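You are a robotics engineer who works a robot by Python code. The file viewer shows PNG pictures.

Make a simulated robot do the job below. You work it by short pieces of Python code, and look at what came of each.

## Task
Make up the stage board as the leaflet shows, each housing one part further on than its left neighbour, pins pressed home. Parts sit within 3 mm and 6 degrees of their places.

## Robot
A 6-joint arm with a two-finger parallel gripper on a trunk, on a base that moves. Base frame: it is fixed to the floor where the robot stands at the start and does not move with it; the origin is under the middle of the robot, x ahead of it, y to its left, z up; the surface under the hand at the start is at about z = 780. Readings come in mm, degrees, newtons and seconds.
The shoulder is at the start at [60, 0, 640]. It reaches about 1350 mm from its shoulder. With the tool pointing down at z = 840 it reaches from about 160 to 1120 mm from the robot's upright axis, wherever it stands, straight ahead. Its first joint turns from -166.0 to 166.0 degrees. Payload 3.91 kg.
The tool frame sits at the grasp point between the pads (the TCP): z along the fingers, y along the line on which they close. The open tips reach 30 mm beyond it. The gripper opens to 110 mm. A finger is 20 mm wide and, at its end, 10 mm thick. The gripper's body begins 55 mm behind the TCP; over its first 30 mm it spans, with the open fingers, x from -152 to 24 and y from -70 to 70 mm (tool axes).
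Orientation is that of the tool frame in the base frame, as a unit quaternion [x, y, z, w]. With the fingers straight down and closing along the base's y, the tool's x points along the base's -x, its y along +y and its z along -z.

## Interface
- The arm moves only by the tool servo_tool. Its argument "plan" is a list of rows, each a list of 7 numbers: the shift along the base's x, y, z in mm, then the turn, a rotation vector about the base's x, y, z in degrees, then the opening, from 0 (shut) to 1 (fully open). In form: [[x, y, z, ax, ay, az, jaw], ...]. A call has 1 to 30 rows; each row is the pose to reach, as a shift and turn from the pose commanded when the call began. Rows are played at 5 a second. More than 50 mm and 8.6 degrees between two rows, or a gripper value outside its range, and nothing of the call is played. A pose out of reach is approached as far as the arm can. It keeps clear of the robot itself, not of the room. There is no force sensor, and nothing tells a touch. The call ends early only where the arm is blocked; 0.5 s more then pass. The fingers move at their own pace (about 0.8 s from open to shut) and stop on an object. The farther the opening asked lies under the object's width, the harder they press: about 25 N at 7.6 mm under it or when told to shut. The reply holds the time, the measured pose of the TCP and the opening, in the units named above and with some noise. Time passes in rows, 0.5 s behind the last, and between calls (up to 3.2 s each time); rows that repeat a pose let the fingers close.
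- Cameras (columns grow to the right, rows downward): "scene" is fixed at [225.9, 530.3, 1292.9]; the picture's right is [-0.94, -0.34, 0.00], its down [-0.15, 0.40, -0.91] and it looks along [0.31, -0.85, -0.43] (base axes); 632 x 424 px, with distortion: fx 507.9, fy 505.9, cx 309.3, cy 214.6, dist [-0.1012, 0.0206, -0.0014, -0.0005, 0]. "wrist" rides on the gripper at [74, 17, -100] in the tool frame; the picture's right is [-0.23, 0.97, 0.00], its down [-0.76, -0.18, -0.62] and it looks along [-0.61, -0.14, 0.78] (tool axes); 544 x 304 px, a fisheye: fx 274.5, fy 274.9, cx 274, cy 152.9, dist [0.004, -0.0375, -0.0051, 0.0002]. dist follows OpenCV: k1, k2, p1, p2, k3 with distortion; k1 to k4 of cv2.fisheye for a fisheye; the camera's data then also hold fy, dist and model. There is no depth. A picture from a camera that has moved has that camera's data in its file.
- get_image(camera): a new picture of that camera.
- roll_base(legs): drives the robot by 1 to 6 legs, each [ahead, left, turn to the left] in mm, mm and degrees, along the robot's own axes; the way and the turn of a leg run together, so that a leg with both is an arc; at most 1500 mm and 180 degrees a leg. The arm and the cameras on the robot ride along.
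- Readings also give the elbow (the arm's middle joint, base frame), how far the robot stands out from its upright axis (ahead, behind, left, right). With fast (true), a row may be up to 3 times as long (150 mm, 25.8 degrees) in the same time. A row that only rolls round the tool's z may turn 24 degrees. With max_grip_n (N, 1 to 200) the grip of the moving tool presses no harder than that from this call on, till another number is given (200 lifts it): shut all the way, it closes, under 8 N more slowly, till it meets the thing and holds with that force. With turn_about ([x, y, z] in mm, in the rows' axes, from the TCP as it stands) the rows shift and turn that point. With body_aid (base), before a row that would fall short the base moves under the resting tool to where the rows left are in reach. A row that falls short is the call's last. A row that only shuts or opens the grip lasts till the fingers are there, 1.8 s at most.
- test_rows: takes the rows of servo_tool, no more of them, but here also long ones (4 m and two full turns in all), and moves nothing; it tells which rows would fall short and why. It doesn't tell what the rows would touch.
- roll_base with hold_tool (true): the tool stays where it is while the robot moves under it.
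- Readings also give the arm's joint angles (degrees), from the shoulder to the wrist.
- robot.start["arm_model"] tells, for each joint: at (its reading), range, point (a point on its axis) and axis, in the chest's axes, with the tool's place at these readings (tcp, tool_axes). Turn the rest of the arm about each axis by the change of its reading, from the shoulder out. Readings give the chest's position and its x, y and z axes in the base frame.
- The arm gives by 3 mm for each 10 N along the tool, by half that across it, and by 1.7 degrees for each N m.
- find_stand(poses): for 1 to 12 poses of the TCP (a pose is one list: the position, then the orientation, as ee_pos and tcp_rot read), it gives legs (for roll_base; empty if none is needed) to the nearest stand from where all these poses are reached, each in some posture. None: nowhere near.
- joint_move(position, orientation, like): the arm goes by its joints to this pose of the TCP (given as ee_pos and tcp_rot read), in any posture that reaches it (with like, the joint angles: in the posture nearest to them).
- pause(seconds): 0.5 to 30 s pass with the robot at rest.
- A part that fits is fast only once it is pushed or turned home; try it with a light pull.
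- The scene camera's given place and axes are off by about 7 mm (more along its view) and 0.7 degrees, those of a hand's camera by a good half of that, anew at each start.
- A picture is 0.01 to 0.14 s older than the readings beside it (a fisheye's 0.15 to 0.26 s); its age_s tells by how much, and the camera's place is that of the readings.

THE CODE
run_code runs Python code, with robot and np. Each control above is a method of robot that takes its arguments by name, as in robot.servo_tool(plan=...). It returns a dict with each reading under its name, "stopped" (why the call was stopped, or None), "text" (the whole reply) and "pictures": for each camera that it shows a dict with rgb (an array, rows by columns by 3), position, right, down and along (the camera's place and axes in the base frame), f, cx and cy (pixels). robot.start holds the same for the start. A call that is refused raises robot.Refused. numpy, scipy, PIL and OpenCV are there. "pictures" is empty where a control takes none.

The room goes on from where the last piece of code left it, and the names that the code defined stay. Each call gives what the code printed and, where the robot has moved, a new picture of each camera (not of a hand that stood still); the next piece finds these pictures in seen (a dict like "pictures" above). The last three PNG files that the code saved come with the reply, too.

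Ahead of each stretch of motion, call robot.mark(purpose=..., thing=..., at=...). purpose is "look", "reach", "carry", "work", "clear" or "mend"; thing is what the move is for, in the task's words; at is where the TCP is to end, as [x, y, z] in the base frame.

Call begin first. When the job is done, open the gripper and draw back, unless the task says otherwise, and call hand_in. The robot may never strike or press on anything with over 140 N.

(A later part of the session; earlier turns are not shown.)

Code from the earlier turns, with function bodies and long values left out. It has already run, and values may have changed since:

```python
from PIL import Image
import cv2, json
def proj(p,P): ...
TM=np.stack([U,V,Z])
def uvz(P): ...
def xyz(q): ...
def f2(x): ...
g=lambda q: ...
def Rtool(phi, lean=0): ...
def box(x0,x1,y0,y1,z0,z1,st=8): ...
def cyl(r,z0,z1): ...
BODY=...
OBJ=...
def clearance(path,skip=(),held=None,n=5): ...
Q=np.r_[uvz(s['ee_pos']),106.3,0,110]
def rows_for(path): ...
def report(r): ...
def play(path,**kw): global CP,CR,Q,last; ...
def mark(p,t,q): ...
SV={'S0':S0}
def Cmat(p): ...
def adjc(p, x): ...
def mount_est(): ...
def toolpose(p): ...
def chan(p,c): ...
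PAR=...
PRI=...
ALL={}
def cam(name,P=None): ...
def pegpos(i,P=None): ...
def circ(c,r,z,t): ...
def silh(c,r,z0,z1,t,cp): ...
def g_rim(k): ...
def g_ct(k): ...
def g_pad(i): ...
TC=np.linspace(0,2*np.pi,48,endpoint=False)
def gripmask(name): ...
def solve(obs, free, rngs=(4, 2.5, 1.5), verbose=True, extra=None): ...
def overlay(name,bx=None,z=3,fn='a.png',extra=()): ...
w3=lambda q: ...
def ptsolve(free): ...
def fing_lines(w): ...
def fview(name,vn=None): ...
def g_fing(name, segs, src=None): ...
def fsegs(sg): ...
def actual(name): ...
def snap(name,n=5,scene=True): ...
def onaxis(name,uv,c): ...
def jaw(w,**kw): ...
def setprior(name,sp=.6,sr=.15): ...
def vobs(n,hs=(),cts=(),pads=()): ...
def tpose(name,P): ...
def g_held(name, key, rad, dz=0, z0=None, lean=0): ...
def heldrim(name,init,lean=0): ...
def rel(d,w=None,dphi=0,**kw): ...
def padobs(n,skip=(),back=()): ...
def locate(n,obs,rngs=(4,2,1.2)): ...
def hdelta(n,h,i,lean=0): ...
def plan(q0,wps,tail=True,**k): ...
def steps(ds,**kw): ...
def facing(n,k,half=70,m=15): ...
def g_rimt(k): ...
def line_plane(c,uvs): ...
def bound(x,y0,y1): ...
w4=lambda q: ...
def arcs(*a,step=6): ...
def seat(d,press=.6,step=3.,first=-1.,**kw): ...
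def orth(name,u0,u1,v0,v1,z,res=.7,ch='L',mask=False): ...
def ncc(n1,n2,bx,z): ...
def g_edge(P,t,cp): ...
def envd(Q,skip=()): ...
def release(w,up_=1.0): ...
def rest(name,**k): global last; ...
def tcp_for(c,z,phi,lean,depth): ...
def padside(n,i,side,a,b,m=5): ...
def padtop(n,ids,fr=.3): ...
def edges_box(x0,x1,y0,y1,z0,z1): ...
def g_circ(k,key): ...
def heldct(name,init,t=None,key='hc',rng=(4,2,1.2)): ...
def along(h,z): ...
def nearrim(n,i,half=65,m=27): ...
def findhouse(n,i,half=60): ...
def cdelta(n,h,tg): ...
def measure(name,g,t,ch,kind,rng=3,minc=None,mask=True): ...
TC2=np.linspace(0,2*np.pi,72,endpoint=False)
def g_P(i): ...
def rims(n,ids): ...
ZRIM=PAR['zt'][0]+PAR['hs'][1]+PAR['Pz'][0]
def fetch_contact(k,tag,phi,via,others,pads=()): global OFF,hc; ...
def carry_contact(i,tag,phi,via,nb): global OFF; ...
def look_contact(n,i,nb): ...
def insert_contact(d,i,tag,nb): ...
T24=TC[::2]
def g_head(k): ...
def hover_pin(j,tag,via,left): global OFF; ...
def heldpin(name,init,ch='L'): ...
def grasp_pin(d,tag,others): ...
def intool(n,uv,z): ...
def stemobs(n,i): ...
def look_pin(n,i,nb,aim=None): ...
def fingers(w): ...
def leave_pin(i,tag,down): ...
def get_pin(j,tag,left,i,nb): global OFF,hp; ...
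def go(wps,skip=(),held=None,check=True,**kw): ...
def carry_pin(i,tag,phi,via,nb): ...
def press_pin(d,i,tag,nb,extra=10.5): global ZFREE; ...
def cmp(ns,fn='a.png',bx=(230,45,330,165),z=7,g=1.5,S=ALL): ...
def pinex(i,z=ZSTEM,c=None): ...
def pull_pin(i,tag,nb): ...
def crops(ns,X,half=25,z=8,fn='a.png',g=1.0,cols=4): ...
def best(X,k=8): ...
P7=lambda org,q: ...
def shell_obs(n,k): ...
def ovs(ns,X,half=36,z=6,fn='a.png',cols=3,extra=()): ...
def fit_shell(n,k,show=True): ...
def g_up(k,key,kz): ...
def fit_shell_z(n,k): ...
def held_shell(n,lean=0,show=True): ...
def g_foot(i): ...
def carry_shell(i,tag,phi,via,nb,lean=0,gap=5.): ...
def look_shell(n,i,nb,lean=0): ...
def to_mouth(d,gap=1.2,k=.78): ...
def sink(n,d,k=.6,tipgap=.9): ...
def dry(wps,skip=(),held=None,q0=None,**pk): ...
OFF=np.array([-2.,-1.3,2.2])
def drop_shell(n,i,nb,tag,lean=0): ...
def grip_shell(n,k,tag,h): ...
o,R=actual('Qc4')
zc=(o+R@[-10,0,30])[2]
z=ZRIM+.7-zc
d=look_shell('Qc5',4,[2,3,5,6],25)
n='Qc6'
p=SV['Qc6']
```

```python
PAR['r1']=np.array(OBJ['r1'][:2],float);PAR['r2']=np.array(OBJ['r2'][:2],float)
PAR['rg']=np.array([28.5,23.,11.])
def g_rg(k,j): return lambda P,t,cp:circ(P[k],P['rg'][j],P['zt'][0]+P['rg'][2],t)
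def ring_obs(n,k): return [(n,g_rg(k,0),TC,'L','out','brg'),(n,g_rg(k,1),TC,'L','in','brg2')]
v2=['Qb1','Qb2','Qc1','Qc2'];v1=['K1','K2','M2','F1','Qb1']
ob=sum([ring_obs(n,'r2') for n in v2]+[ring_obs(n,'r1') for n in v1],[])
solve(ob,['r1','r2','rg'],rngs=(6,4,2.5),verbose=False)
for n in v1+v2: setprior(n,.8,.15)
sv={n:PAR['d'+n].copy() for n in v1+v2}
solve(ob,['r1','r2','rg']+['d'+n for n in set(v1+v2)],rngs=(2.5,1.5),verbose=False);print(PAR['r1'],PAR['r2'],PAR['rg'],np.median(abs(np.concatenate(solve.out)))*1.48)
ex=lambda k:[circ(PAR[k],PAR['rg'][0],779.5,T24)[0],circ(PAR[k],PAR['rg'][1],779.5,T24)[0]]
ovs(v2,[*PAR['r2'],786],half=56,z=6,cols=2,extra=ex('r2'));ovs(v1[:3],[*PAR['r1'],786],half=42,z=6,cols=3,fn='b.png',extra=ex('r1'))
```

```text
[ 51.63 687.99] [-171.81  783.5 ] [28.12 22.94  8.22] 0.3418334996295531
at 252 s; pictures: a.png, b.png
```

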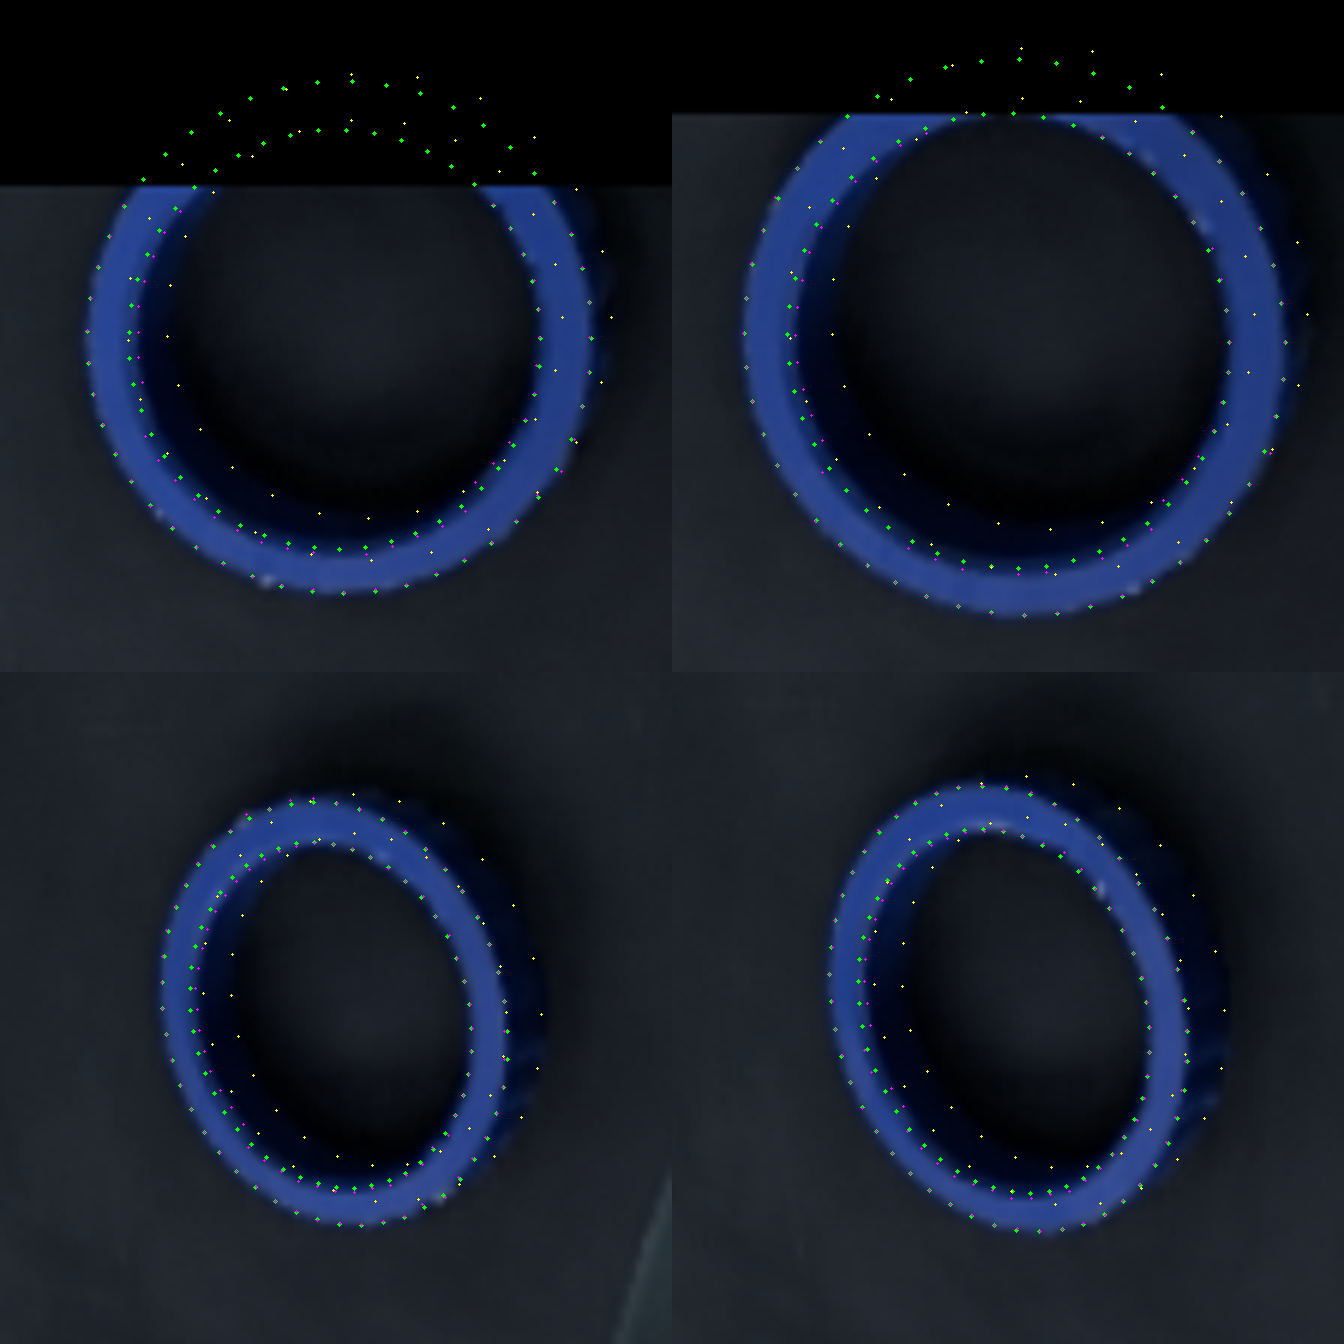

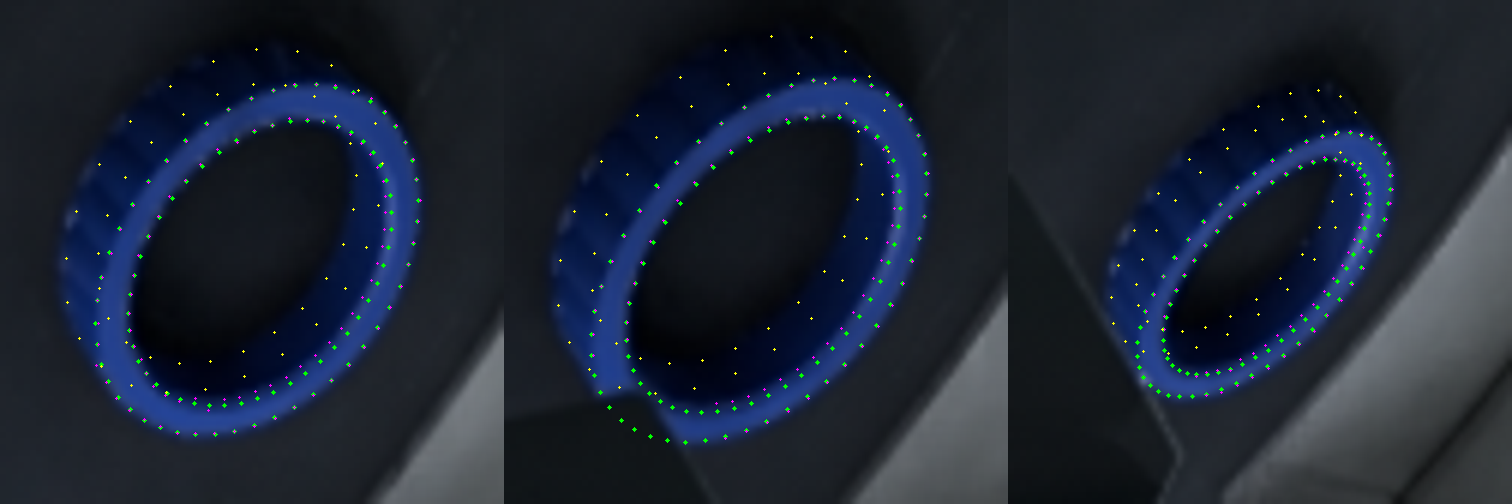

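```python
for k in['r1','r2']: OBJ[k]=(*PAR[k],29,790)
for i in range(1,7): OBJ['P%d'%i]=(*PAR['P%d'%i],22,841)
for k in['r1','r2']:
  for le in(0,10,20):
    for ph in(-80,-70,-60,-52,-45,-38,-30,-15,0):
        t=tcp_for(PAR[k],786,ph,le,24);c=[x for x in clearance([np.r_[t,ph,le,68],np.r_[t+[0,0,25],ph,le,68]],[k],None,6) if x[1]!=('fing','table')]
        print(k,le,ph,[(a[0],b) for a,b in c[:3]])
```

```text
r1 0 -80 [(0.0, ('body', 'leaf')), (13.4, ('fing', 'leaf')), (14.0, ('dev', 'P2'))]
r1 0 -70 [(0.0, ('body', 'leaf')), (13.7, ('wrist', 'leaf')), (14.0, ('dev', 'P2'))]
r1 0 -60 [(0.0, ('body', 'leaf')), (14.0, ('dev', 'P2')), (14.5, ('wrist', 'leaf'))]
r1 0 -52 [(0.0, ('body', 'leaf')), (11.6, ('side', 'leaf')), (14.0, ('wrist', 'leaf'))]
r1 0 -45 [(0.0, ('body', 'leaf')), (9.2, ('side', 'leaf')), (14.2, ('dev', 'P3'))]
r1 0 -38 [(3.2, ('dev', 'leaf')), (4.2, ('body', 'leaf')), (8.1, ('side', 'leaf'))]
r1 0 -30 [(0.0, ('dev', 'leaf')), (7.8, ('side', 'leaf')), (13.4, ('body', 'leaf'))]
r1 0 -15 [(0.0, ('dev', 'leaf')), (10.2, ('side', 'leaf')), (14.5, ('wrist', 'leaf'))]
r1 0 0 [(0.0, ('dev', 'leaf')), (14.5, ('wrist', 'leaf')), (16.4, ('side', 'leaf'))]
r1 10 -80 [(0.0, ('body', 'leaf')), (0.0, ('dev', 'P2')), (0.0, ('dev', 'P3'))]
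r1 10 -70 [(0.0, ('body', 'leaf')), (0.0, ('dev', 'P2')), (0.0, ('dev', 'P3'))]
r1 10 -60 [(0.0, ('body', 'leaf')), (0.0, ('dev', 'P2')), (0.0, ('dev', 'P3'))]
r1 10 -52 [(0.0, ('body', 'leaf')), (0.0, ('dev', 'P3')), (7.9, ('side', 'leaf'))]
r1 10 -45 [(0.0, ('body', 'leaf')), (0.0, ('dev', 'P3')), (0.6, ('side', 'leaf'))]
r1 10 -38 [(0.0, ('body', 'leaf')), (0.0, ('dev', 'P3')), (0.0, ('dev', 'leaf'))]
r1 10 -30 [(0.0, ('dev', 'leaf')), (0.0, ('side', 'leaf')), (0.0, ('body', 'leaf'))]
r1 10 -15 [(0.0, ('dev', 'leaf')), (0.0, ('side', 'leaf')), (0.0, ('wrist', 'leaf'))]
r1 10 0 [(0.0, ('dev', 'leaf')), (0.0, ('side', 'leaf')), (0.0, ('wrist', 'leaf'))]
r1 20 -80 [(0.0, ('body', 'leaf')), (0.0, ('dev', 'P2')), (0.0, ('dev', 'P3'))]
r1 20 -70 [(0.0, ('body', 'leaf')), (0.0, ('dev', 'P2')), (0.0, ('dev', 'P3'))]
r1 20 -60 [(0.0, ('body', 'leaf')), (0.0, ('dev', 'P2')), (0.0, ('dev', 'P3'))]
r1 20 -52 [(0.0, ('body', 'leaf')), (0.0, ('dev', 'P3')), (0.0, ('dev', 'P4'))]
r1 20 -45 [(0.0, ('body', 'leaf')), (0.0, ('dev', 'P3')), (0.0, ('dev', 'P4'))]
r1 20 -38 [(0.0, ('body', 'leaf')), (0.0, ('dev', 'P3')), (0.0, ('dev', 'P4'))]
r1 20 -30 [(0.0, ('body', 'leaf')), (0.0, ('dev', 'P4')), (0.0, ('dev', 'leaf'))]
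r1 20 -15 [(0.0, ('body', 'leaf')), (0.0, ('dev', 'leaf')), (0.0, ('side', 'leaf'))]
r1 20 0 [(0.0, ('body', 'leaf')), (0.0, ('dev', 'leaf')), (0.0, ('side', 'leaf'))]
r2 0 -80 [(-17.6, ('cam', 'bwall')), (29.7, ('wrist', 'bwall')), (48.7, ('body', 'bwall'))]
r2 0 -70 [(-19.6, ('cam', 'bwall')), (29.7, ('wrist', 'bwall')), (38.0, ('body', 'bwall'))]
r2 0 -60 [(-18.5, ('cam', 'bwall')), (28.7, ('body', 'bwall')), (29.5, ('wrist', 'bwall'))]
r2 0 -52 [(-15.3, ('cam', 'bwall')), (22.5, ('body', 'bwall')), (29.9, ('wrist', 'bwall'))]
r2 0 -45 [(-11.0, ('cam', 'bwall')), (18.0, ('body', 'bwall')), (29.5, ('wrist', 'bwall'))]
r2 0 -38 [(-5.2, ('cam', 'bwall')), (14.6, ('body', 'bwall')), (29.9, ('wrist', 'bwall'))]
r2 0 -30 [(3.1, ('cam', 'bwall')), (11.9, ('body', 'bwall')), (29.5, ('wrist', 'bwall'))]
r2 0 -15 [(10.7, ('body', 'bwall')), (22.7, ('cam', 'bwall')), (29.5, ('wrist', 'bwall'))]
r2 0 0 [(14.5, ('body', 'bwall')), (29.5, ('wrist', 'bwall')), (34.5, ('dev', 'bwall'))]
r2 10 -80 [(5.7, ('cam', 'bwall')), (34.4, ('dev', 'block')), (51.0, ('dev', 'table'))]
r2 10 -70 [(2.6, ('cam', 'bwall')), (50.9, ('dev', 'block')), (51.0, ('dev', 'table'))]
r2 10 -60 [(2.0, ('cam', 'bwall')), (40.9, ('body', 'bwall')), (51.0, ('dev', 'table'))]
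r2 10 -52 [(3.3, ('cam', 'bwall')), (33.6, ('body', 'bwall')), (48.6, ('fing', 'bwall'))]
r2 10 -45 [(5.8, ('cam', 'bwall')), (28.0, ('body', 'bwall')), (44.5, ('fing', 'bwall'))]
r2 10 -38 [(9.4, ('cam', 'bwall')), (23.2, ('body', 'bwall')), (41.1, ('fing', 'bwall'))]
r2 10 -30 [(14.9, ('cam', 'bwall')), (18.9, ('body', 'bwall')), (37.9, ('fing', 'bwall'))]
r2 10 -15 [(14.3, ('body', 'bwall')), (28.8, ('cam', 'bwall')), (34.5, ('fing', 'bwall'))]
r2 10 0 [(14.5, ('body', 'bwall')), (29.5, ('wrist', 'bwall')), (34.5, ('dev', 'bwall'))]
r2 20 -80 [(23.2, ('dev', 'block')), (25.2, ('dev', 'table')), (31.3, ('cam', 'bwall'))]
r2 20 -70 [(25.2, ('dev', 'table')), (27.0, ('cam', 'bwall')), (45.6, ('dev', 'block'))]
r2 20 -60 [(24.5, ('cam', 'bwall')), (25.2, ('dev', 'table')), (48.9, ('body', 'block'))]
r2 20 -52 [(23.8, ('cam', 'bwall')), (25.2, ('dev', 'table')), (44.9, ('body', 'bwall'))]
r2 20 -45 [(24.1, ('cam', 'bwall')), (25.2, ('dev', 'table')), (35.5, ('dev', 'r1'))]
r2 20 -38 [(25.2, ('dev', 'table')), (25.4, ('cam', 'bwall')), (31.3, ('dev', 'r1'))]
r2 20 -30 [(25.2, ('dev', 'table')), (26.1, ('body', 'bwall')), (27.9, ('cam', 'bwall'))]
r2 20 -15 [(18.0, ('body', 'bwall')), (25.2, ('dev', 'table')), (34.9, ('dev', 'r1'))]
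r2 20 0 [(14.5, ('body', 'bwall')), (25.2, ('dev', 'table')), (29.5, ('wrist', 'bwall'))]
at 252 s; pictures: none, as the robot has not moved
```

```python
for le in(-8,-12,-16,-20):
    for ph in(-58,-52,-46,-40,-34):
        t=tcp_for(PAR['r1'],786,ph,le,24);c=[x for x in clearance([np.r_[t+[0,0,z],ph,le,68] for z in(0,12,25,40)],['r1'],None,6) if x[1]!=('fing','table')]
        t5=tcp_for(PAR['P5'],806,ph,le,24);c5=clearance([np.r_[t5,ph,le,66]],['P5','board'],None,2)
        print(le,ph,[(a[0],b) for a,b in c[:3]],'| at 5',[(a[0],b) for a,b in c5])
```

```text
-8 -58 [(0.0, ('body', 'leaf')), (19.7, ('side', 'leaf')), (21.3, ('wrist', 'leaf'))] | at 5 [(5.8, ('fing', 'P4')), (11.1, ('fing', 'P6'))]
-8 -52 [(3.7, ('body', 'leaf')), (18.2, ('side', 'leaf')), (22.9, ('wrist', 'leaf'))] | at 5 [(10.1, ('fing', 'P4')), (14.6, ('fing', 'P6'))]
-8 -46 [(8.8, ('body', 'leaf')), (17.1, ('dev', 'leaf')), (17.4, ('side', 'leaf'))] | at 5 [(14.9, ('fing', 'P4')), (18.5, ('fing', 'P6'))]
-8 -40 [(7.7, ('dev', 'leaf')), (14.6, ('body', 'leaf')), (17.1, ('side', 'leaf'))] | at 5 [(19.2, ('fing', 'table')), (20.1, ('fing', 'P4'))]
-8 -34 [(0.0, ('dev', 'leaf')), (17.3, ('side', 'leaf')), (21.0, ('body', 'leaf'))] | at 5 [(19.2, ('fing', 'table')), (24.4, ('fing', 'P4'))]
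-12 -58 [(4.2, ('body', 'leaf')), (22.7, ('side', 'leaf')), (26.1, ('wrist', 'leaf'))] | at 5 [(3.7, ('fing', 'P4')), (10.9, ('fing', 'P6'))]
-12 -52 [(9.6, ('body', 'leaf')), (21.9, ('side', 'leaf')), (25.2, ('dev', 'leaf'))] | at 5 [(7.8, ('fing', 'P4')), (14.3, ('fing', 'P6'))]
-12 -46 [(15.8, ('body', 'leaf')), (16.5, ('dev', 'leaf')), (21.6, ('side', 'leaf'))] | at 5 [(12.3, ('fing', 'P4')), (18.2, ('fing', 'P6'))]
-12 -40 [(7.6, ('dev', 'leaf')), (21.7, ('side', 'leaf')), (22.4, ('body', 'leaf'))] | at 5 [(17.1, ('fing', 'P4')), (18.6, ('fing', 'table'))]
-12 -34 [(0.0, ('dev', 'leaf')), (22.3, ('side', 'leaf')), (29.3, ('body', 'leaf'))] | at 5 [(18.6, ('fing', 'table')), (21.4, ('fing', 'P4'))]
-16 -58 [(9.8, ('body', 'leaf')), (26.0, ('side', 'leaf')), (31.7, ('dev', 'leaf'))] | at 5 [(1.7, ('fing', 'P4')), (10.7, ('fing', 'P6'))]
-16 -52 [(16.4, ('body', 'leaf')), (23.8, ('dev', 'leaf')), (25.7, ('side', 'leaf'))] | at 5 [(5.3, ('fing', 'P4')), (14.1, ('fing', 'P6'))]
-16 -46 [(15.5, ('dev', 'leaf')), (23.2, ('body', 'leaf')), (25.9, ('side', 'leaf'))] | at 5 [(9.3, ('fing', 'P4')), (18.0, ('fing', 'P6'))]
-16 -40 [(7.0, ('dev', 'leaf')), (26.4, ('side', 'leaf')), (30.3, ('body', 'leaf'))] | at 5 [(14.1, ('fing', 'P4')), (18.0, ('fing', 'table'))]
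-16 -34 [(0.0, ('dev', 'leaf')), (27.4, ('side', 'leaf')), (37.4, ('body', 'leaf'))] | at 5 [(18.0, ('fing', 'table')), (18.4, ('fing', 'P4'))]
-20 -58 [(16.6, ('body', 'leaf')), (29.3, ('side', 'leaf')), (29.5, ('dev', 'leaf'))] | at 5 [(0.0, ('fing', 'P4')), (10.5, ('fing', 'P6'))]
-20 -52 [(21.9, ('dev', 'leaf')), (23.6, ('body', 'leaf')), (29.6, ('side', 'leaf'))] | at 5 [(2.5, ('fing', 'P4')), (13.9, ('fing', 'P6'))]
-20 -46 [(14.0, ('dev', 'leaf')), (30.2, ('side', 'leaf')), (30.7, ('body', 'leaf'))] | at 5 [(6.2, ('fing', 'P4')), (17.4, ('fing', 'table'))]
-20 -40 [(5.9, ('dev', 'leaf')), (31.2, ('side', 'leaf')), (37.6, ('body', 'leaf'))] | at 5 [(11.2, ('fing', 'P4')), (17.4, ('fing', 'table'))]
-20 -34 [(0.0, ('dev', 'leaf')), (32.6, ('side', 'leaf')), (43.9, ('body', 'leaf'))] | at 5 [(15.4, ('fing', 'P4')), (17.4, ('fing', 'table'))]
at 252 s; pictures: none, as the robot has not moved
```

```python
def drawmodel(n,bx,z=5):
    p=ALL['S'+n];c=cam('S'+n);o,R=actual(n);im=np.array(Image.fromarray(p['rgb']).crop(bx).resize(((bx[2]-bx[0])*z,(bx[3]-bx[1])*z),Image.BICUBIC))
    to=lambda X:np.int32(np.round((proj(c,xyz(X))+.5-bx[:2])*z-.5))
    for k,col in[('dev',(255,255,0)),('body',(255,0,255)),('cam',(0,255,0))]:
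        lo,hi=BODY[k].min(0),BODY[k].max(0);C=np.array([[(lo,hi)[i>>j&1][j] for j in range(3)] for i in range(8)]);q=to(C@R.T+o)
        for i in range(8):
            for j in range(3):
                if not i>>j&1: cv2.line(im,tuple(map(int,q[i])),tuple(map(int,q[i|1<<j])),col,1)
    w=np.array([0,np.sin(np.radians(30.1)),np.cos(np.radians(30.1))]);q=to(np.array([[116,623,780]+w*b for b in np.linspace(0,305,20)]))
    for a in q: cv2.circle(im,tuple(map(int,a)),2,(255,0,0),-1)
    return im
Image.fromarray(np.hstack([drawmodel('Qb1',(100,110,300,280),4),drawmodel('Qc1',(110,110,310,280),4)])).save('a.png')
Image.fromarray(np.hstack([drawmodel('Pd10',(330,80,490,220),5),drawmodel('Qa3',(330,80,490,220),5)])).save('b.png')
w=np.array([0,np.sin(np.radians(30.1)),np.cos(np.radians(30.1))]);E=np.array([[116,623,780]+w*b for b in np.linspace(0,305,30)])
solve.obs=[];Image.fromarray(np.vstack([overlay(n,None,2,None,[E]) for n in['Qb1','K1']])).save('c.png')
```

```text
at 252 s; pictures: a.png, b.png, c.png
```

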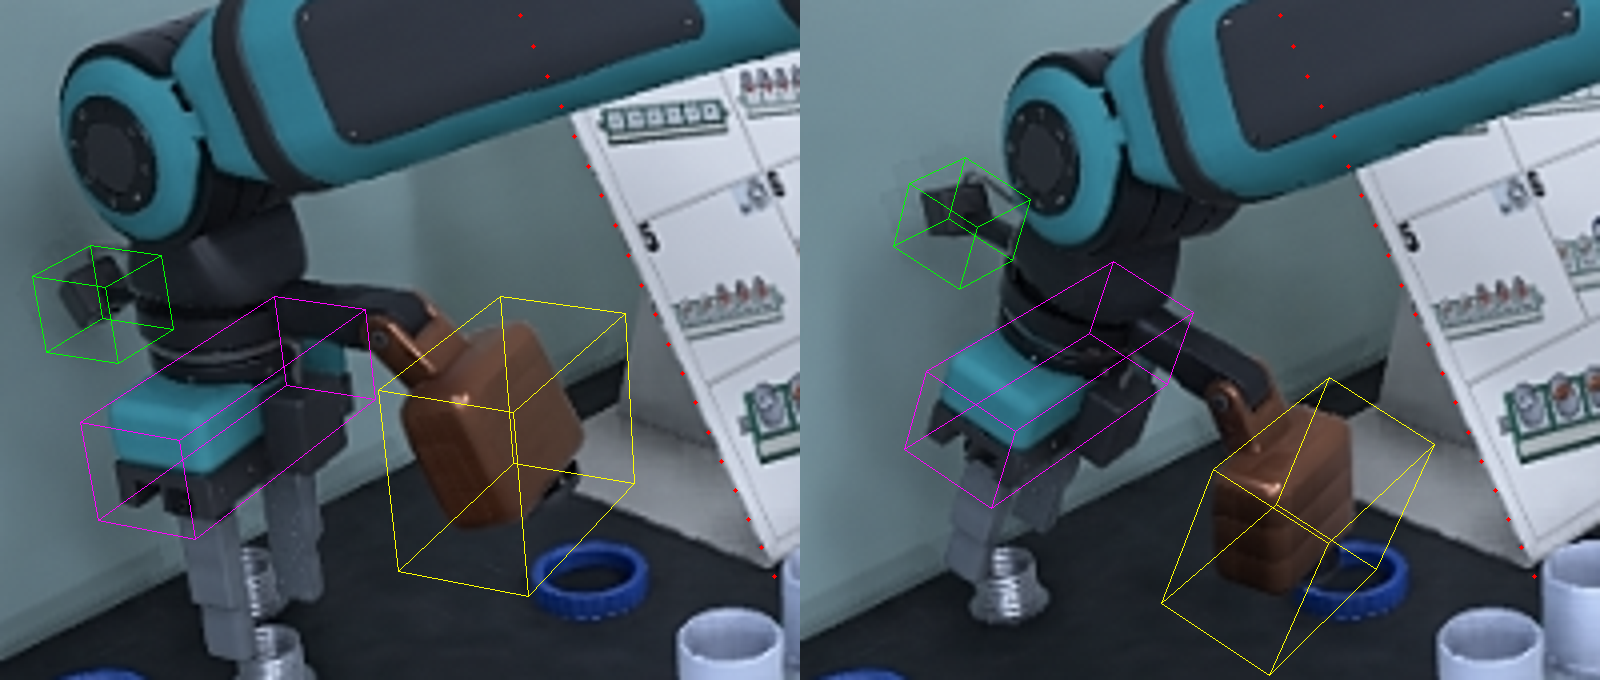

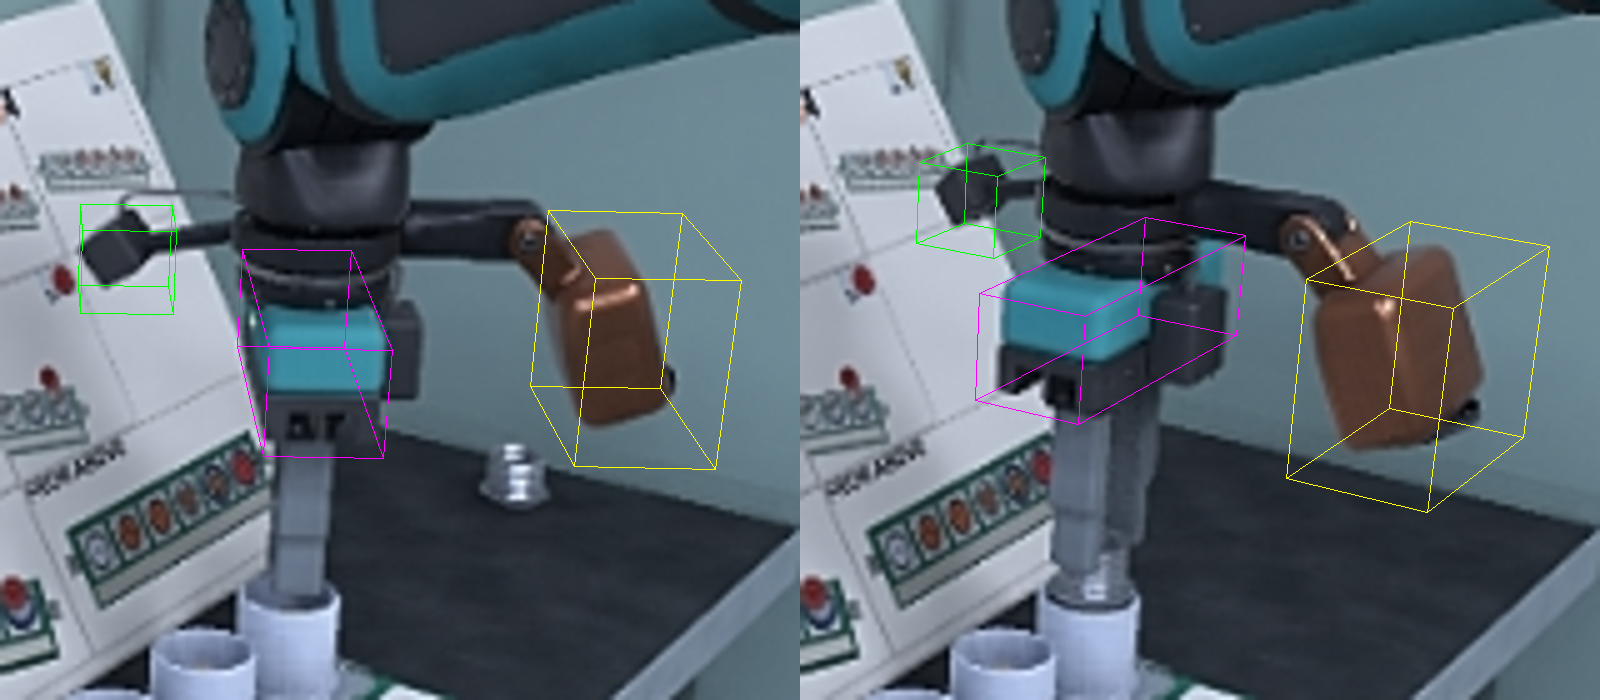

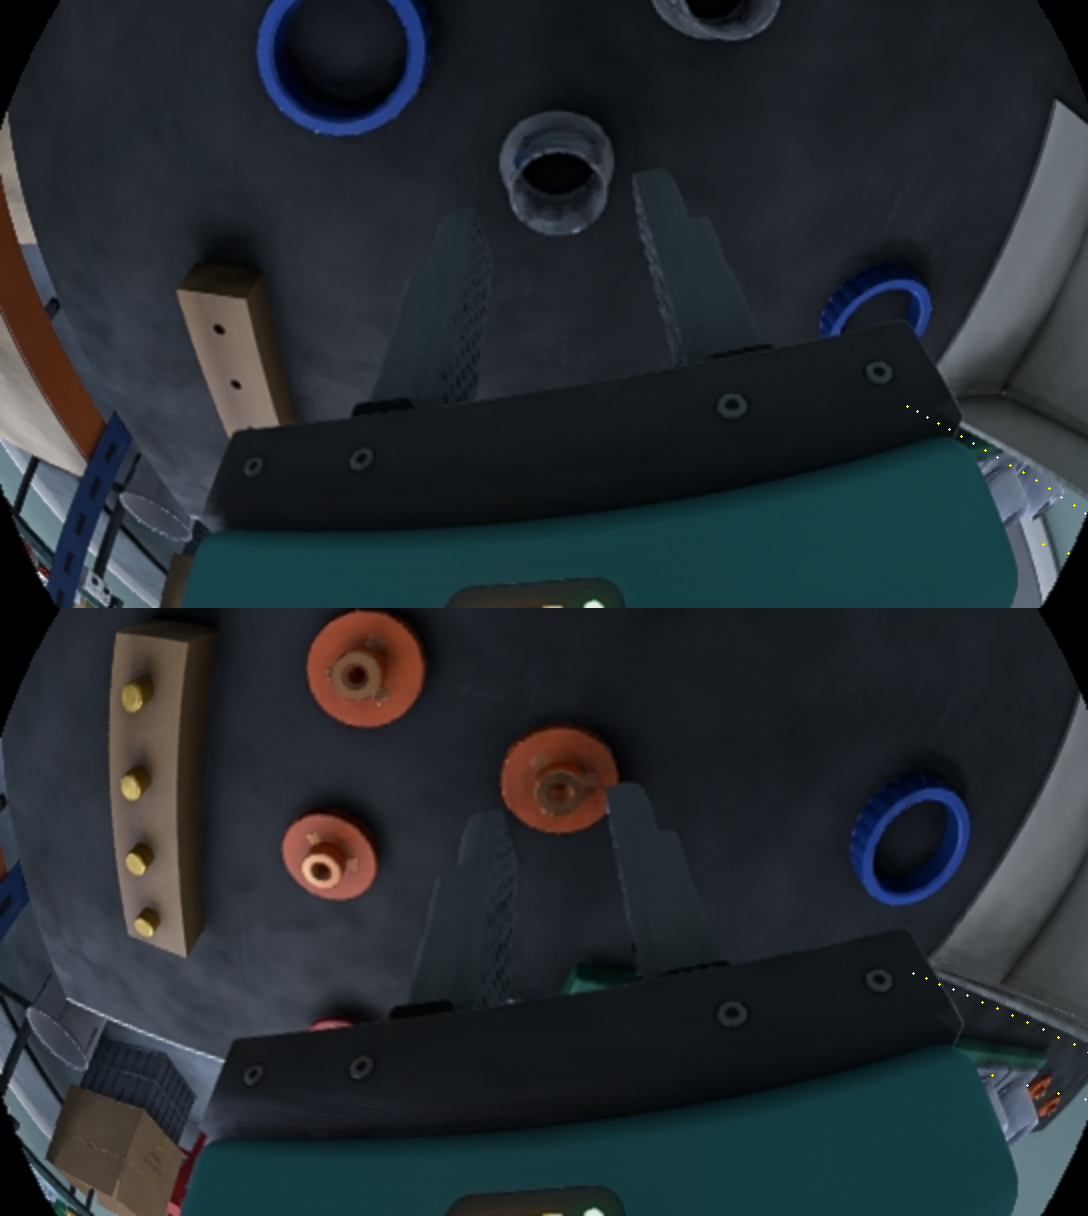

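```python
RT=PAR['zt'][0]+PAR['rg'][2];print(RT)
a=Q[:2]+OFF[:2];ph,le=-46,-12;t=tcp_for(PAR['r1'],RT,ph,le,24.5)
wp=[[*a,895,-75,24,44],[110,560,903,-62,6,60],[t[0]-12,t[1]-35,880,-48,-10,70],[t[0]-2,t[1],t[2]+42,ph,le,70],[t[0],t[1],t[2]+20,ph,le,70]]
pa=dry(wp,skip=['r1'],vend=8,tail=False,blend=26)
# finer clearance check between the rows
pb=np.vstack([Q,pa]);s=np.linspace(1,len(pb)-1,80);pf=np.stack([np.interp(s,np.arange(len(pb)),pb[:,i]) for i in range(6)],1);pf[:,:3]+=OFF;print(clearance(pf,['r1'],None,5))
```

```text
789.3956353080438
11 rows; clear [((11.5, 0), ('fing', 'P4')), ((14.6, 7), ('body', 'leaf')), ((21.9, 10), ('side', 'leaf')), ((22.4, 10), ('fing', 'table'))]
every row is in reach
[((11.5, 0), ('fing', 'P4')), ((13.6, 59), ('body', 'leaf')), ((21.2, 4), ('fing', 'P3')), ((21.9, 79), ('side', 'leaf')), ((22.4, 79), ('fing', 'table'))]
at 252 s; pictures: scene, wrist
```

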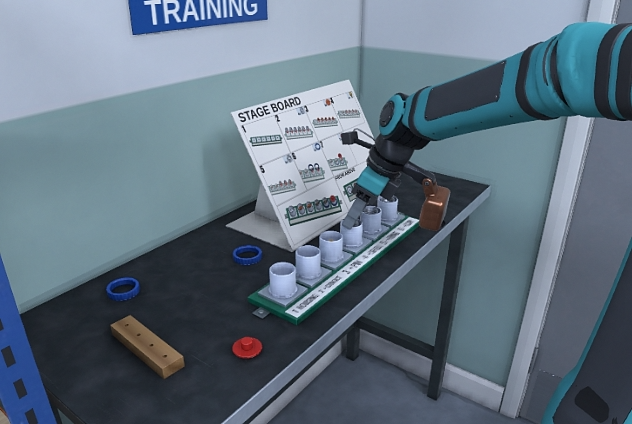

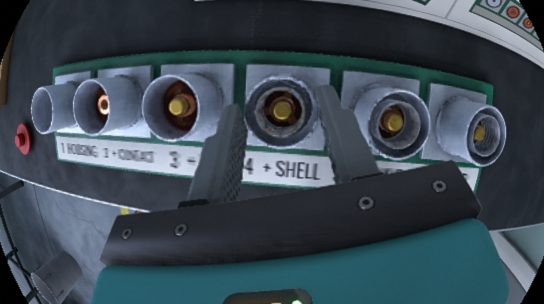

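```python
wp=[[*a,895,-75,24,44],[100,560,903,-61,4,60],[t[0]-22,t[1]-32,878,-47,-11,70],[t[0]-4,t[1],t[2]+42,ph,le,70],[t[0],t[1],t[2]+20,ph,le,70]]
mark('reach','ring',t)
go(wp,skip=['r1'],vend=6,tail=False,blend=24,check=10);rest('Ra1')
def fit_ring(n,k):
    setprior(n,.8,.15);solve(ring_obs(n,k),[k],rngs=(5,2.5,1.5));ovs([n],[*PAR[k],786],half=62,z=7)
    PAR['X']=PAR[k].copy();PAR['Xz']=np.zeros(1)
    g=lambda j:(lambda P,t,cp:circ(P['X'],P['rg'][j],P['zt'][0]+P['rg'][2]+P['Xz'][0],t))
    solve([(n,g(0),TC,'L','out','brg'),(n,g(1),TC,'L','in','brg2')],['X','Xz'],rngs=(2,1.5))
fit_ring('Ra1','r1')
```

```text
12 rows; clear [((11.8, 0), ('fing', 'P4')), ((18.6, 9), ('body', 'leaf')), ((21.9, 11), ('side', 'leaf'))]
t 254.4 stopped None tcp [ 48.07 691.07 834.3 ] err [-2.02 -1.89  3.14] rot err [-0.1   0.06 -0.14] w 69.9 q7 136.0
Ra1 cam-derived tcp [ 48.76 690.89 834.04] off [-1.33 -2.07  2.88] rot [-0.09  0.09 -0.18]
n 93 mad px 0.5734074833119132
  r1 [ 52.65 687.02] +- [0.07 0.07]
n 87 mad px 0.4049146013452071
  X [ 52.28 687.48] +- [0.13 0.15]
  Xz [0.87] +- [0.25]
at 255 s; pictures: scene, wrist, a.png
```

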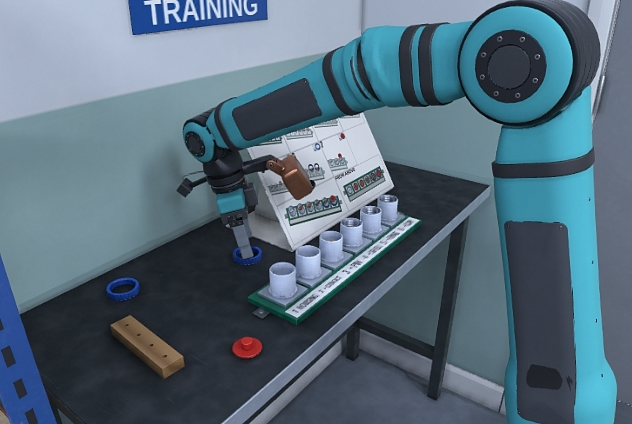

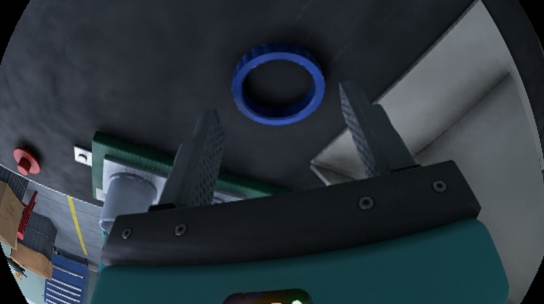

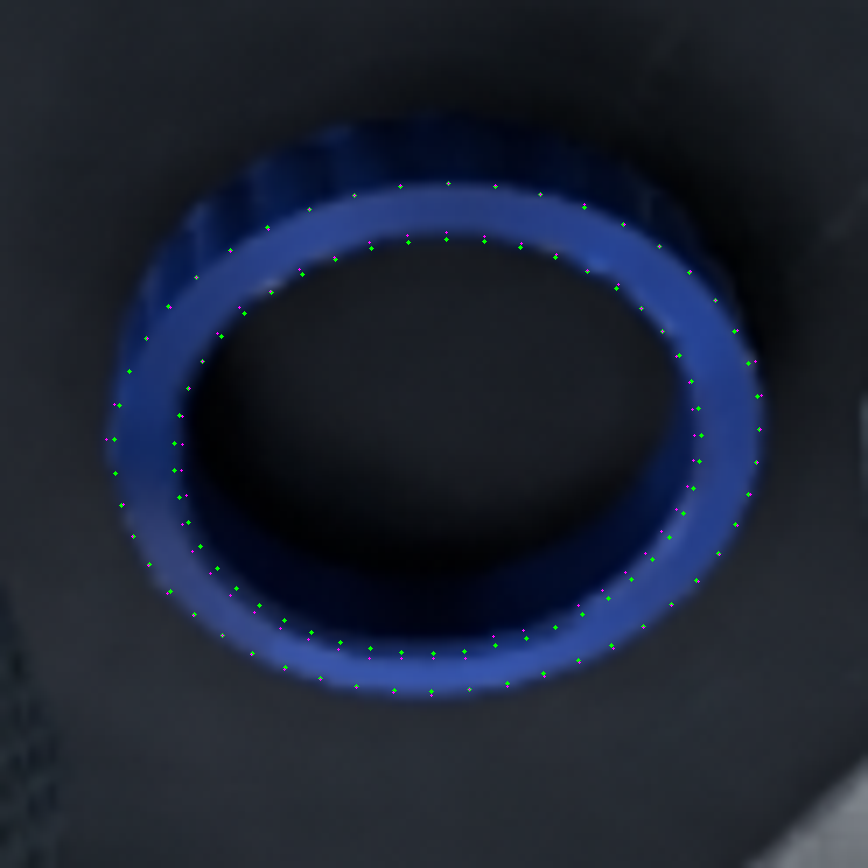

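```python
def grip_ring(n,top,tag,h,lean):
    o,R=actual(n);d=np.array(top)-(o+R@h);print('d',d)
    steps([np.r_[d[:2]*.8*min(1,f*1.6),d[2]*f] for f in(.22,.55,.8,.94,1)]);jaw(50.5);snap(tag)
    o,R=actual(tag);PAR['hr']=R.T@(np.array(top)-o);print('expected in tool',PAR['hr']);held_ring(tag,lean)
def held_ring(n,lean,show=True):
    A=arcs((115,250),(-60,60),step=6)
    ob=[(n,g_held(n,'hr',PAR['rg'][0],lean=lean),A,'L','out','brg',False),(n,g_held(n,'hr',PAR['rg'][1],lean=lean),arcs((100,262),step=6),'L','in','brg2',False)]
    PRI['hr']=(PAR['hr'].copy(),np.array([2,1.5,.8]));solve(ob,['hr'],rngs=(3.5,2,1.3))
    if show: overlay(n,(205,45,355,175),7)
grip_ring('Ra1',[52.35,687.4,790.0],'Ra2',[0,-.2,24.5],-12)
```

```text
d [  0.58   0.27 -20.21]
t 256.3 stopped None tcp [ 48.76 692.63 814.7 ] err [-1.8  -0.55  3.75] rot err [-0.1   0.06 -0.14] w 69.9 q7 136.4
t 257.3 stopped None tcp [ 48.86 692.65 814.8 ] err [-1.7  -0.52  3.85] rot err [-0.35  0.05 -0.16] w 55.7 q7 136.3
Ra2 cam-derived tcp [ 48.95 692.39 812.6 ] off [-1.61 -0.79  1.65] rot [-0.22  0.22 -0.16]
expected in tool [-1.12 -0.88 23.35]
n 65 mad px 0.3114226714534057
  hr [-1.34 -0.15 23.43] +- [0.13 0.07 0.24]
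at 257 s; pictures: scene, wrist, a.png
```

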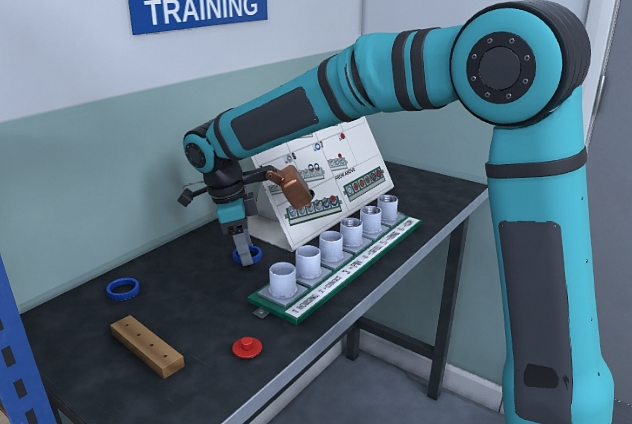

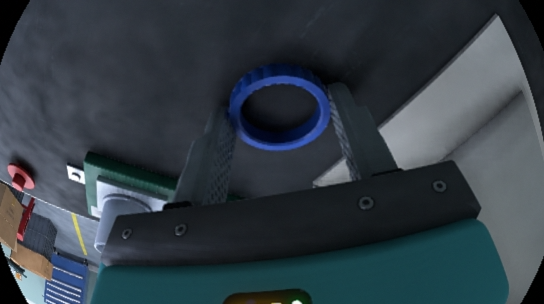

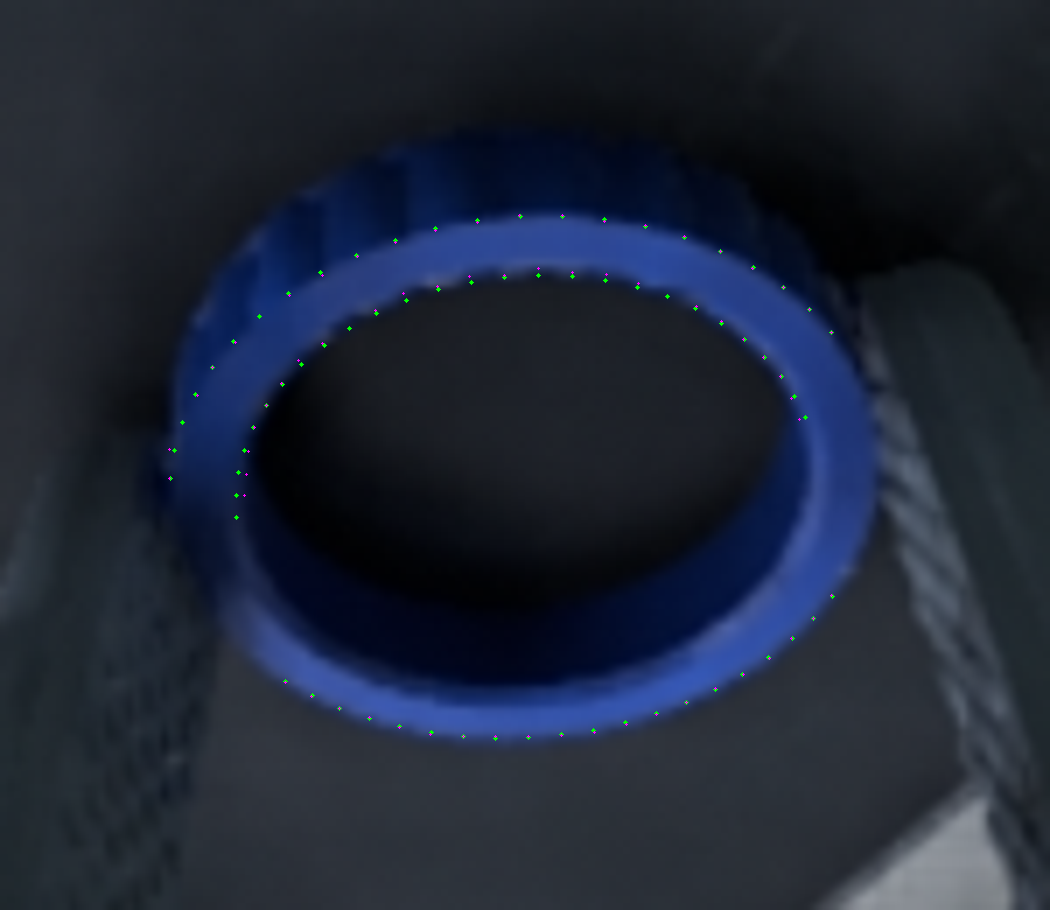

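```python
PAR['rh']=np.array([10.5]);n='Ra2'
def g_hb(n,lean):
    return lambda P,t,cp:g_held(n,'hr',28.3,dz=-P['rh'][0],lean=lean)(P,t,cp)
solve([(n,g_hb(n,-12),arcs((125,215),step=4),'B','out',None,False)],['rh'],rngs=(4,2.5));RH=float(PAR['rh'][0])
del OBJ['r1']
def ringpts(lean):
    Rl=(TM@Rtool(0,lean)).T;return np.array([PAR['hr']+Rl@[r*np.cos(x),r*np.sin(x),-RH] for x in T24 for r in(22.7,28.5)])
def look_ring(n,i,nb,lean):
    locate(n,padtop(n,sorted(nb+[i]),.22)+rims(n,nb));P0=PAR['P%d'%i].copy()
    d=cdelta(n,PAR['hr'],[*PAR['P%d'%i],ZRIM+RH]);cp=uvz(cam(n)['position'])
    solve.obs=[];overlay(n,(205,25,355,175),7,'b.png',[circ(PAR['P%d'%i],20.8,ZRIM,TC2)[0],g_held(n,'hr',PAR['rg'][0],lean=lean)(PAR,T24,cp)[0],g_held(n,'hr',28.3,dz=-RH,lean=lean)(PAR,arcs((100,260)),cp)[0]]);return d
def carry_ring(i,tag,phi,lean,via,nb,gap=5.,run=True):
    t=np.r_[PAR['P%d'%i],ZRIM+RH+gap]-(TM@Rtool(phi,lean))@PAR['hr'];wp=via+[[*t[:2],t[2]+12,phi,lean,50.5],[*t,phi,lean,50.5]]
    if not run: return dry(wp,held=ringpts(lean),vend=7,tail=False,blend=20)
    mark('carry','ring',[*t[:2],t[2]-gap-40.5])
    go(wp,held=ringpts(lean),check=2,vend=7,tail=False,blend=20);rest(tag);return look_ring(tag,i,nb,lean)
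a=Q[:2]+OFF[:2];ph,le=-46,-12
via=[[a[0]-3,a[1],845,ph,le,50.5],[a[0]-10,a[1]-45,886,ph,le,50.5],[85,565,896,ph,le,50.5],[232,545,897,ph,le,50.5]]
pa=carry_ring(5,'Ra3',ph,le,via,[3,4,6],run=False)
def fine(pa,skip=(),held=None):
    pb=np.vstack([Q,pa]);s=np.linspace(1,len(pb)-1,80);pf=np.stack([np.interp(s,np.arange(len(pb)),pb[:,i]) for i in range(6)],1);pf[:,:3]+=OFF;print(clearance(pf,skip,held,7))
fine(pa,held=ringpts(le))
```

```text
n 23 mad px 0.34602081799177226
  rh [11.3] +- [0.14]
13 rows; clear [((4.9, 12), ('held', 'P5')), ((8.8, 12), ('fing', 'P5')), ((11.2, 0), ('held', 'table')), ((13.8, 0), ('fing', 'table'))]
every row is in reach
[((4.9, 79), ('held', 'P5')), ((8.8, 79), ('fing', 'P5')), ((11.2, 0), ('held', 'table')), ((13.8, 0), ('fing', 'table')), ((14.2, 9), ('body', 'leaf')), ((17.2, 24), ('held', 'P2')), ((19.3, 63), ('held', 'P4'))]
at 257 s; pictures: scene, wrist
```

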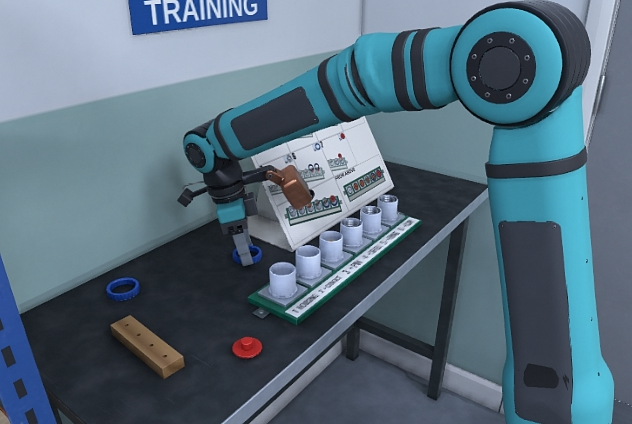

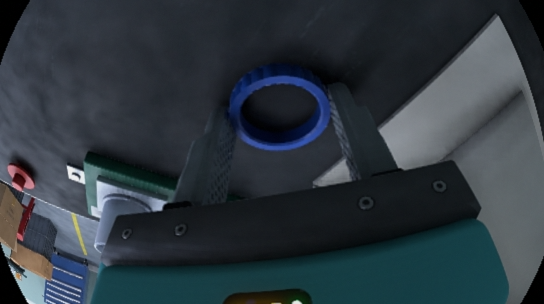

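```python
d=carry_ring(5,'Ra3',ph,le,via,[3,4,6],gap=4.5)
```

```text
13 rows; clear [((4.4, 12), ('held', 'P5')), ((8.4, 12), ('fing', 'P5')), ((11.2, 0), ('held', 'table'))]
t 260.3 stopped None tcp [271.28 543.8  879.8 ] err [-0.68 -1.93  2.74] rot err [-0.31  0.2  -0.17] w 55.7 q7 113.3
Ra3 cam-derived tcp [269.06 544.35 879.14] off [-2.9  -1.38  2.09] rot [-0.23  0.19 -0.23]
Ra3 n 113 mad 0.24 tcp [269.66 544.66 880.09] off [-2.3  -1.07  3.04] vs read [-1.55  0.98 -0.01] rot [-0.16  0.09 -0.26]
delta [ 0.36 -0.15 -5.34]
at 261 s; pictures: scene, wrist, b.png
```

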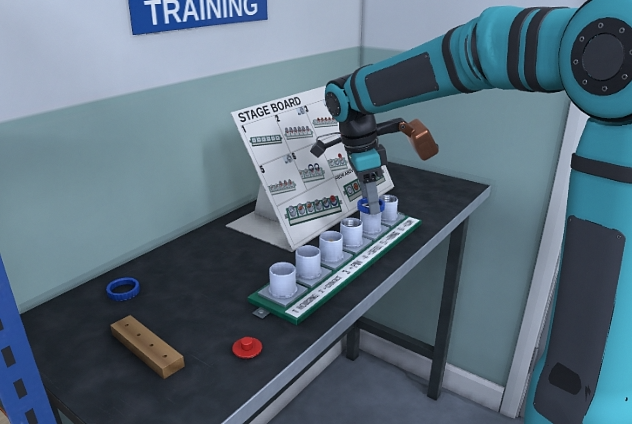

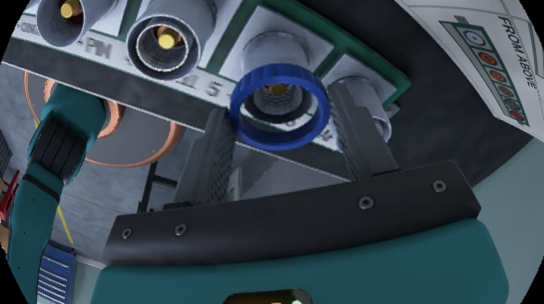

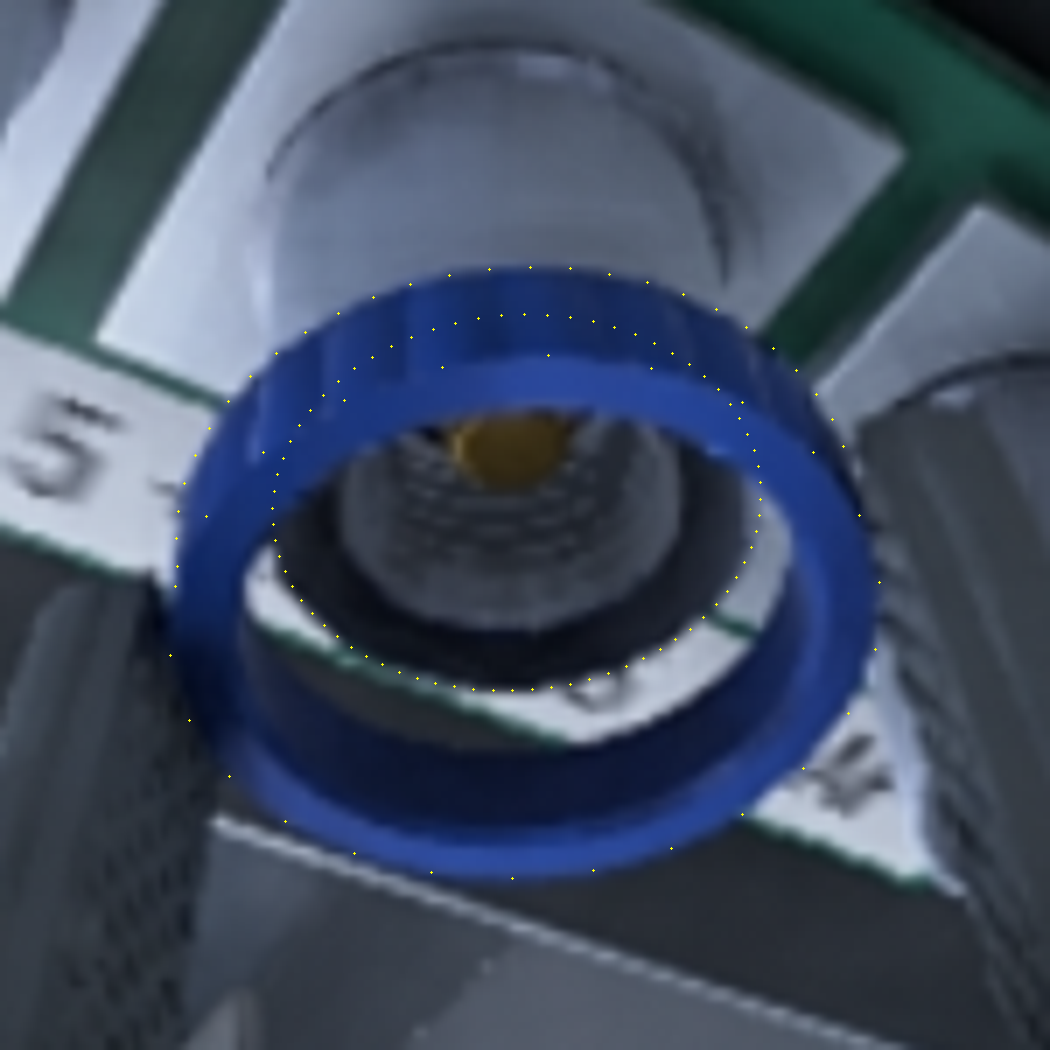

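```python
to_mouth(d,gap=1.0);rest('Ra4');d=look_ring('Ra4',5,[3,4,6],le)
t=np.r_[PAR['P5'],800+RH]-(TM@Rtool(ph,le))@PAR['hr'];print(t,clearance([np.r_[t,ph,le,66]],['P5'],None,5))
```

```text
t 261.7 stopped None tcp [271.1  544.06 874.7 ] err [-1.13 -1.55  1.99] rot err [-0.31  0.2  -0.17] w 55.7 q7 113.5
Ra4 cam-derived tcp [269.44 544.84 874.45] off [-2.79 -0.77  1.74] rot [-0.27  0.13 -0.14]
Ra4 n 119 mad 0.23 tcp [269.78 544.94 874.55] off [-2.46 -0.67  1.84] vs read [-1.32  0.88 -0.25] rot [-0.19  0.13 -0.26]
delta [ 0.25 -0.42  0.2 ]
[269.96 544.43 833.94] [((5.5, 0), ('fing', 'board')), ((11.9, 0), ('fing', 'P4')), ((19.4, 0), ('fing', 'P6')), ((23.0, 0), ('fing', 'table')), ((40.6, 0), ('cam', 'leaf'))]
at 262 s; pictures: scene, wrist, b.png
```

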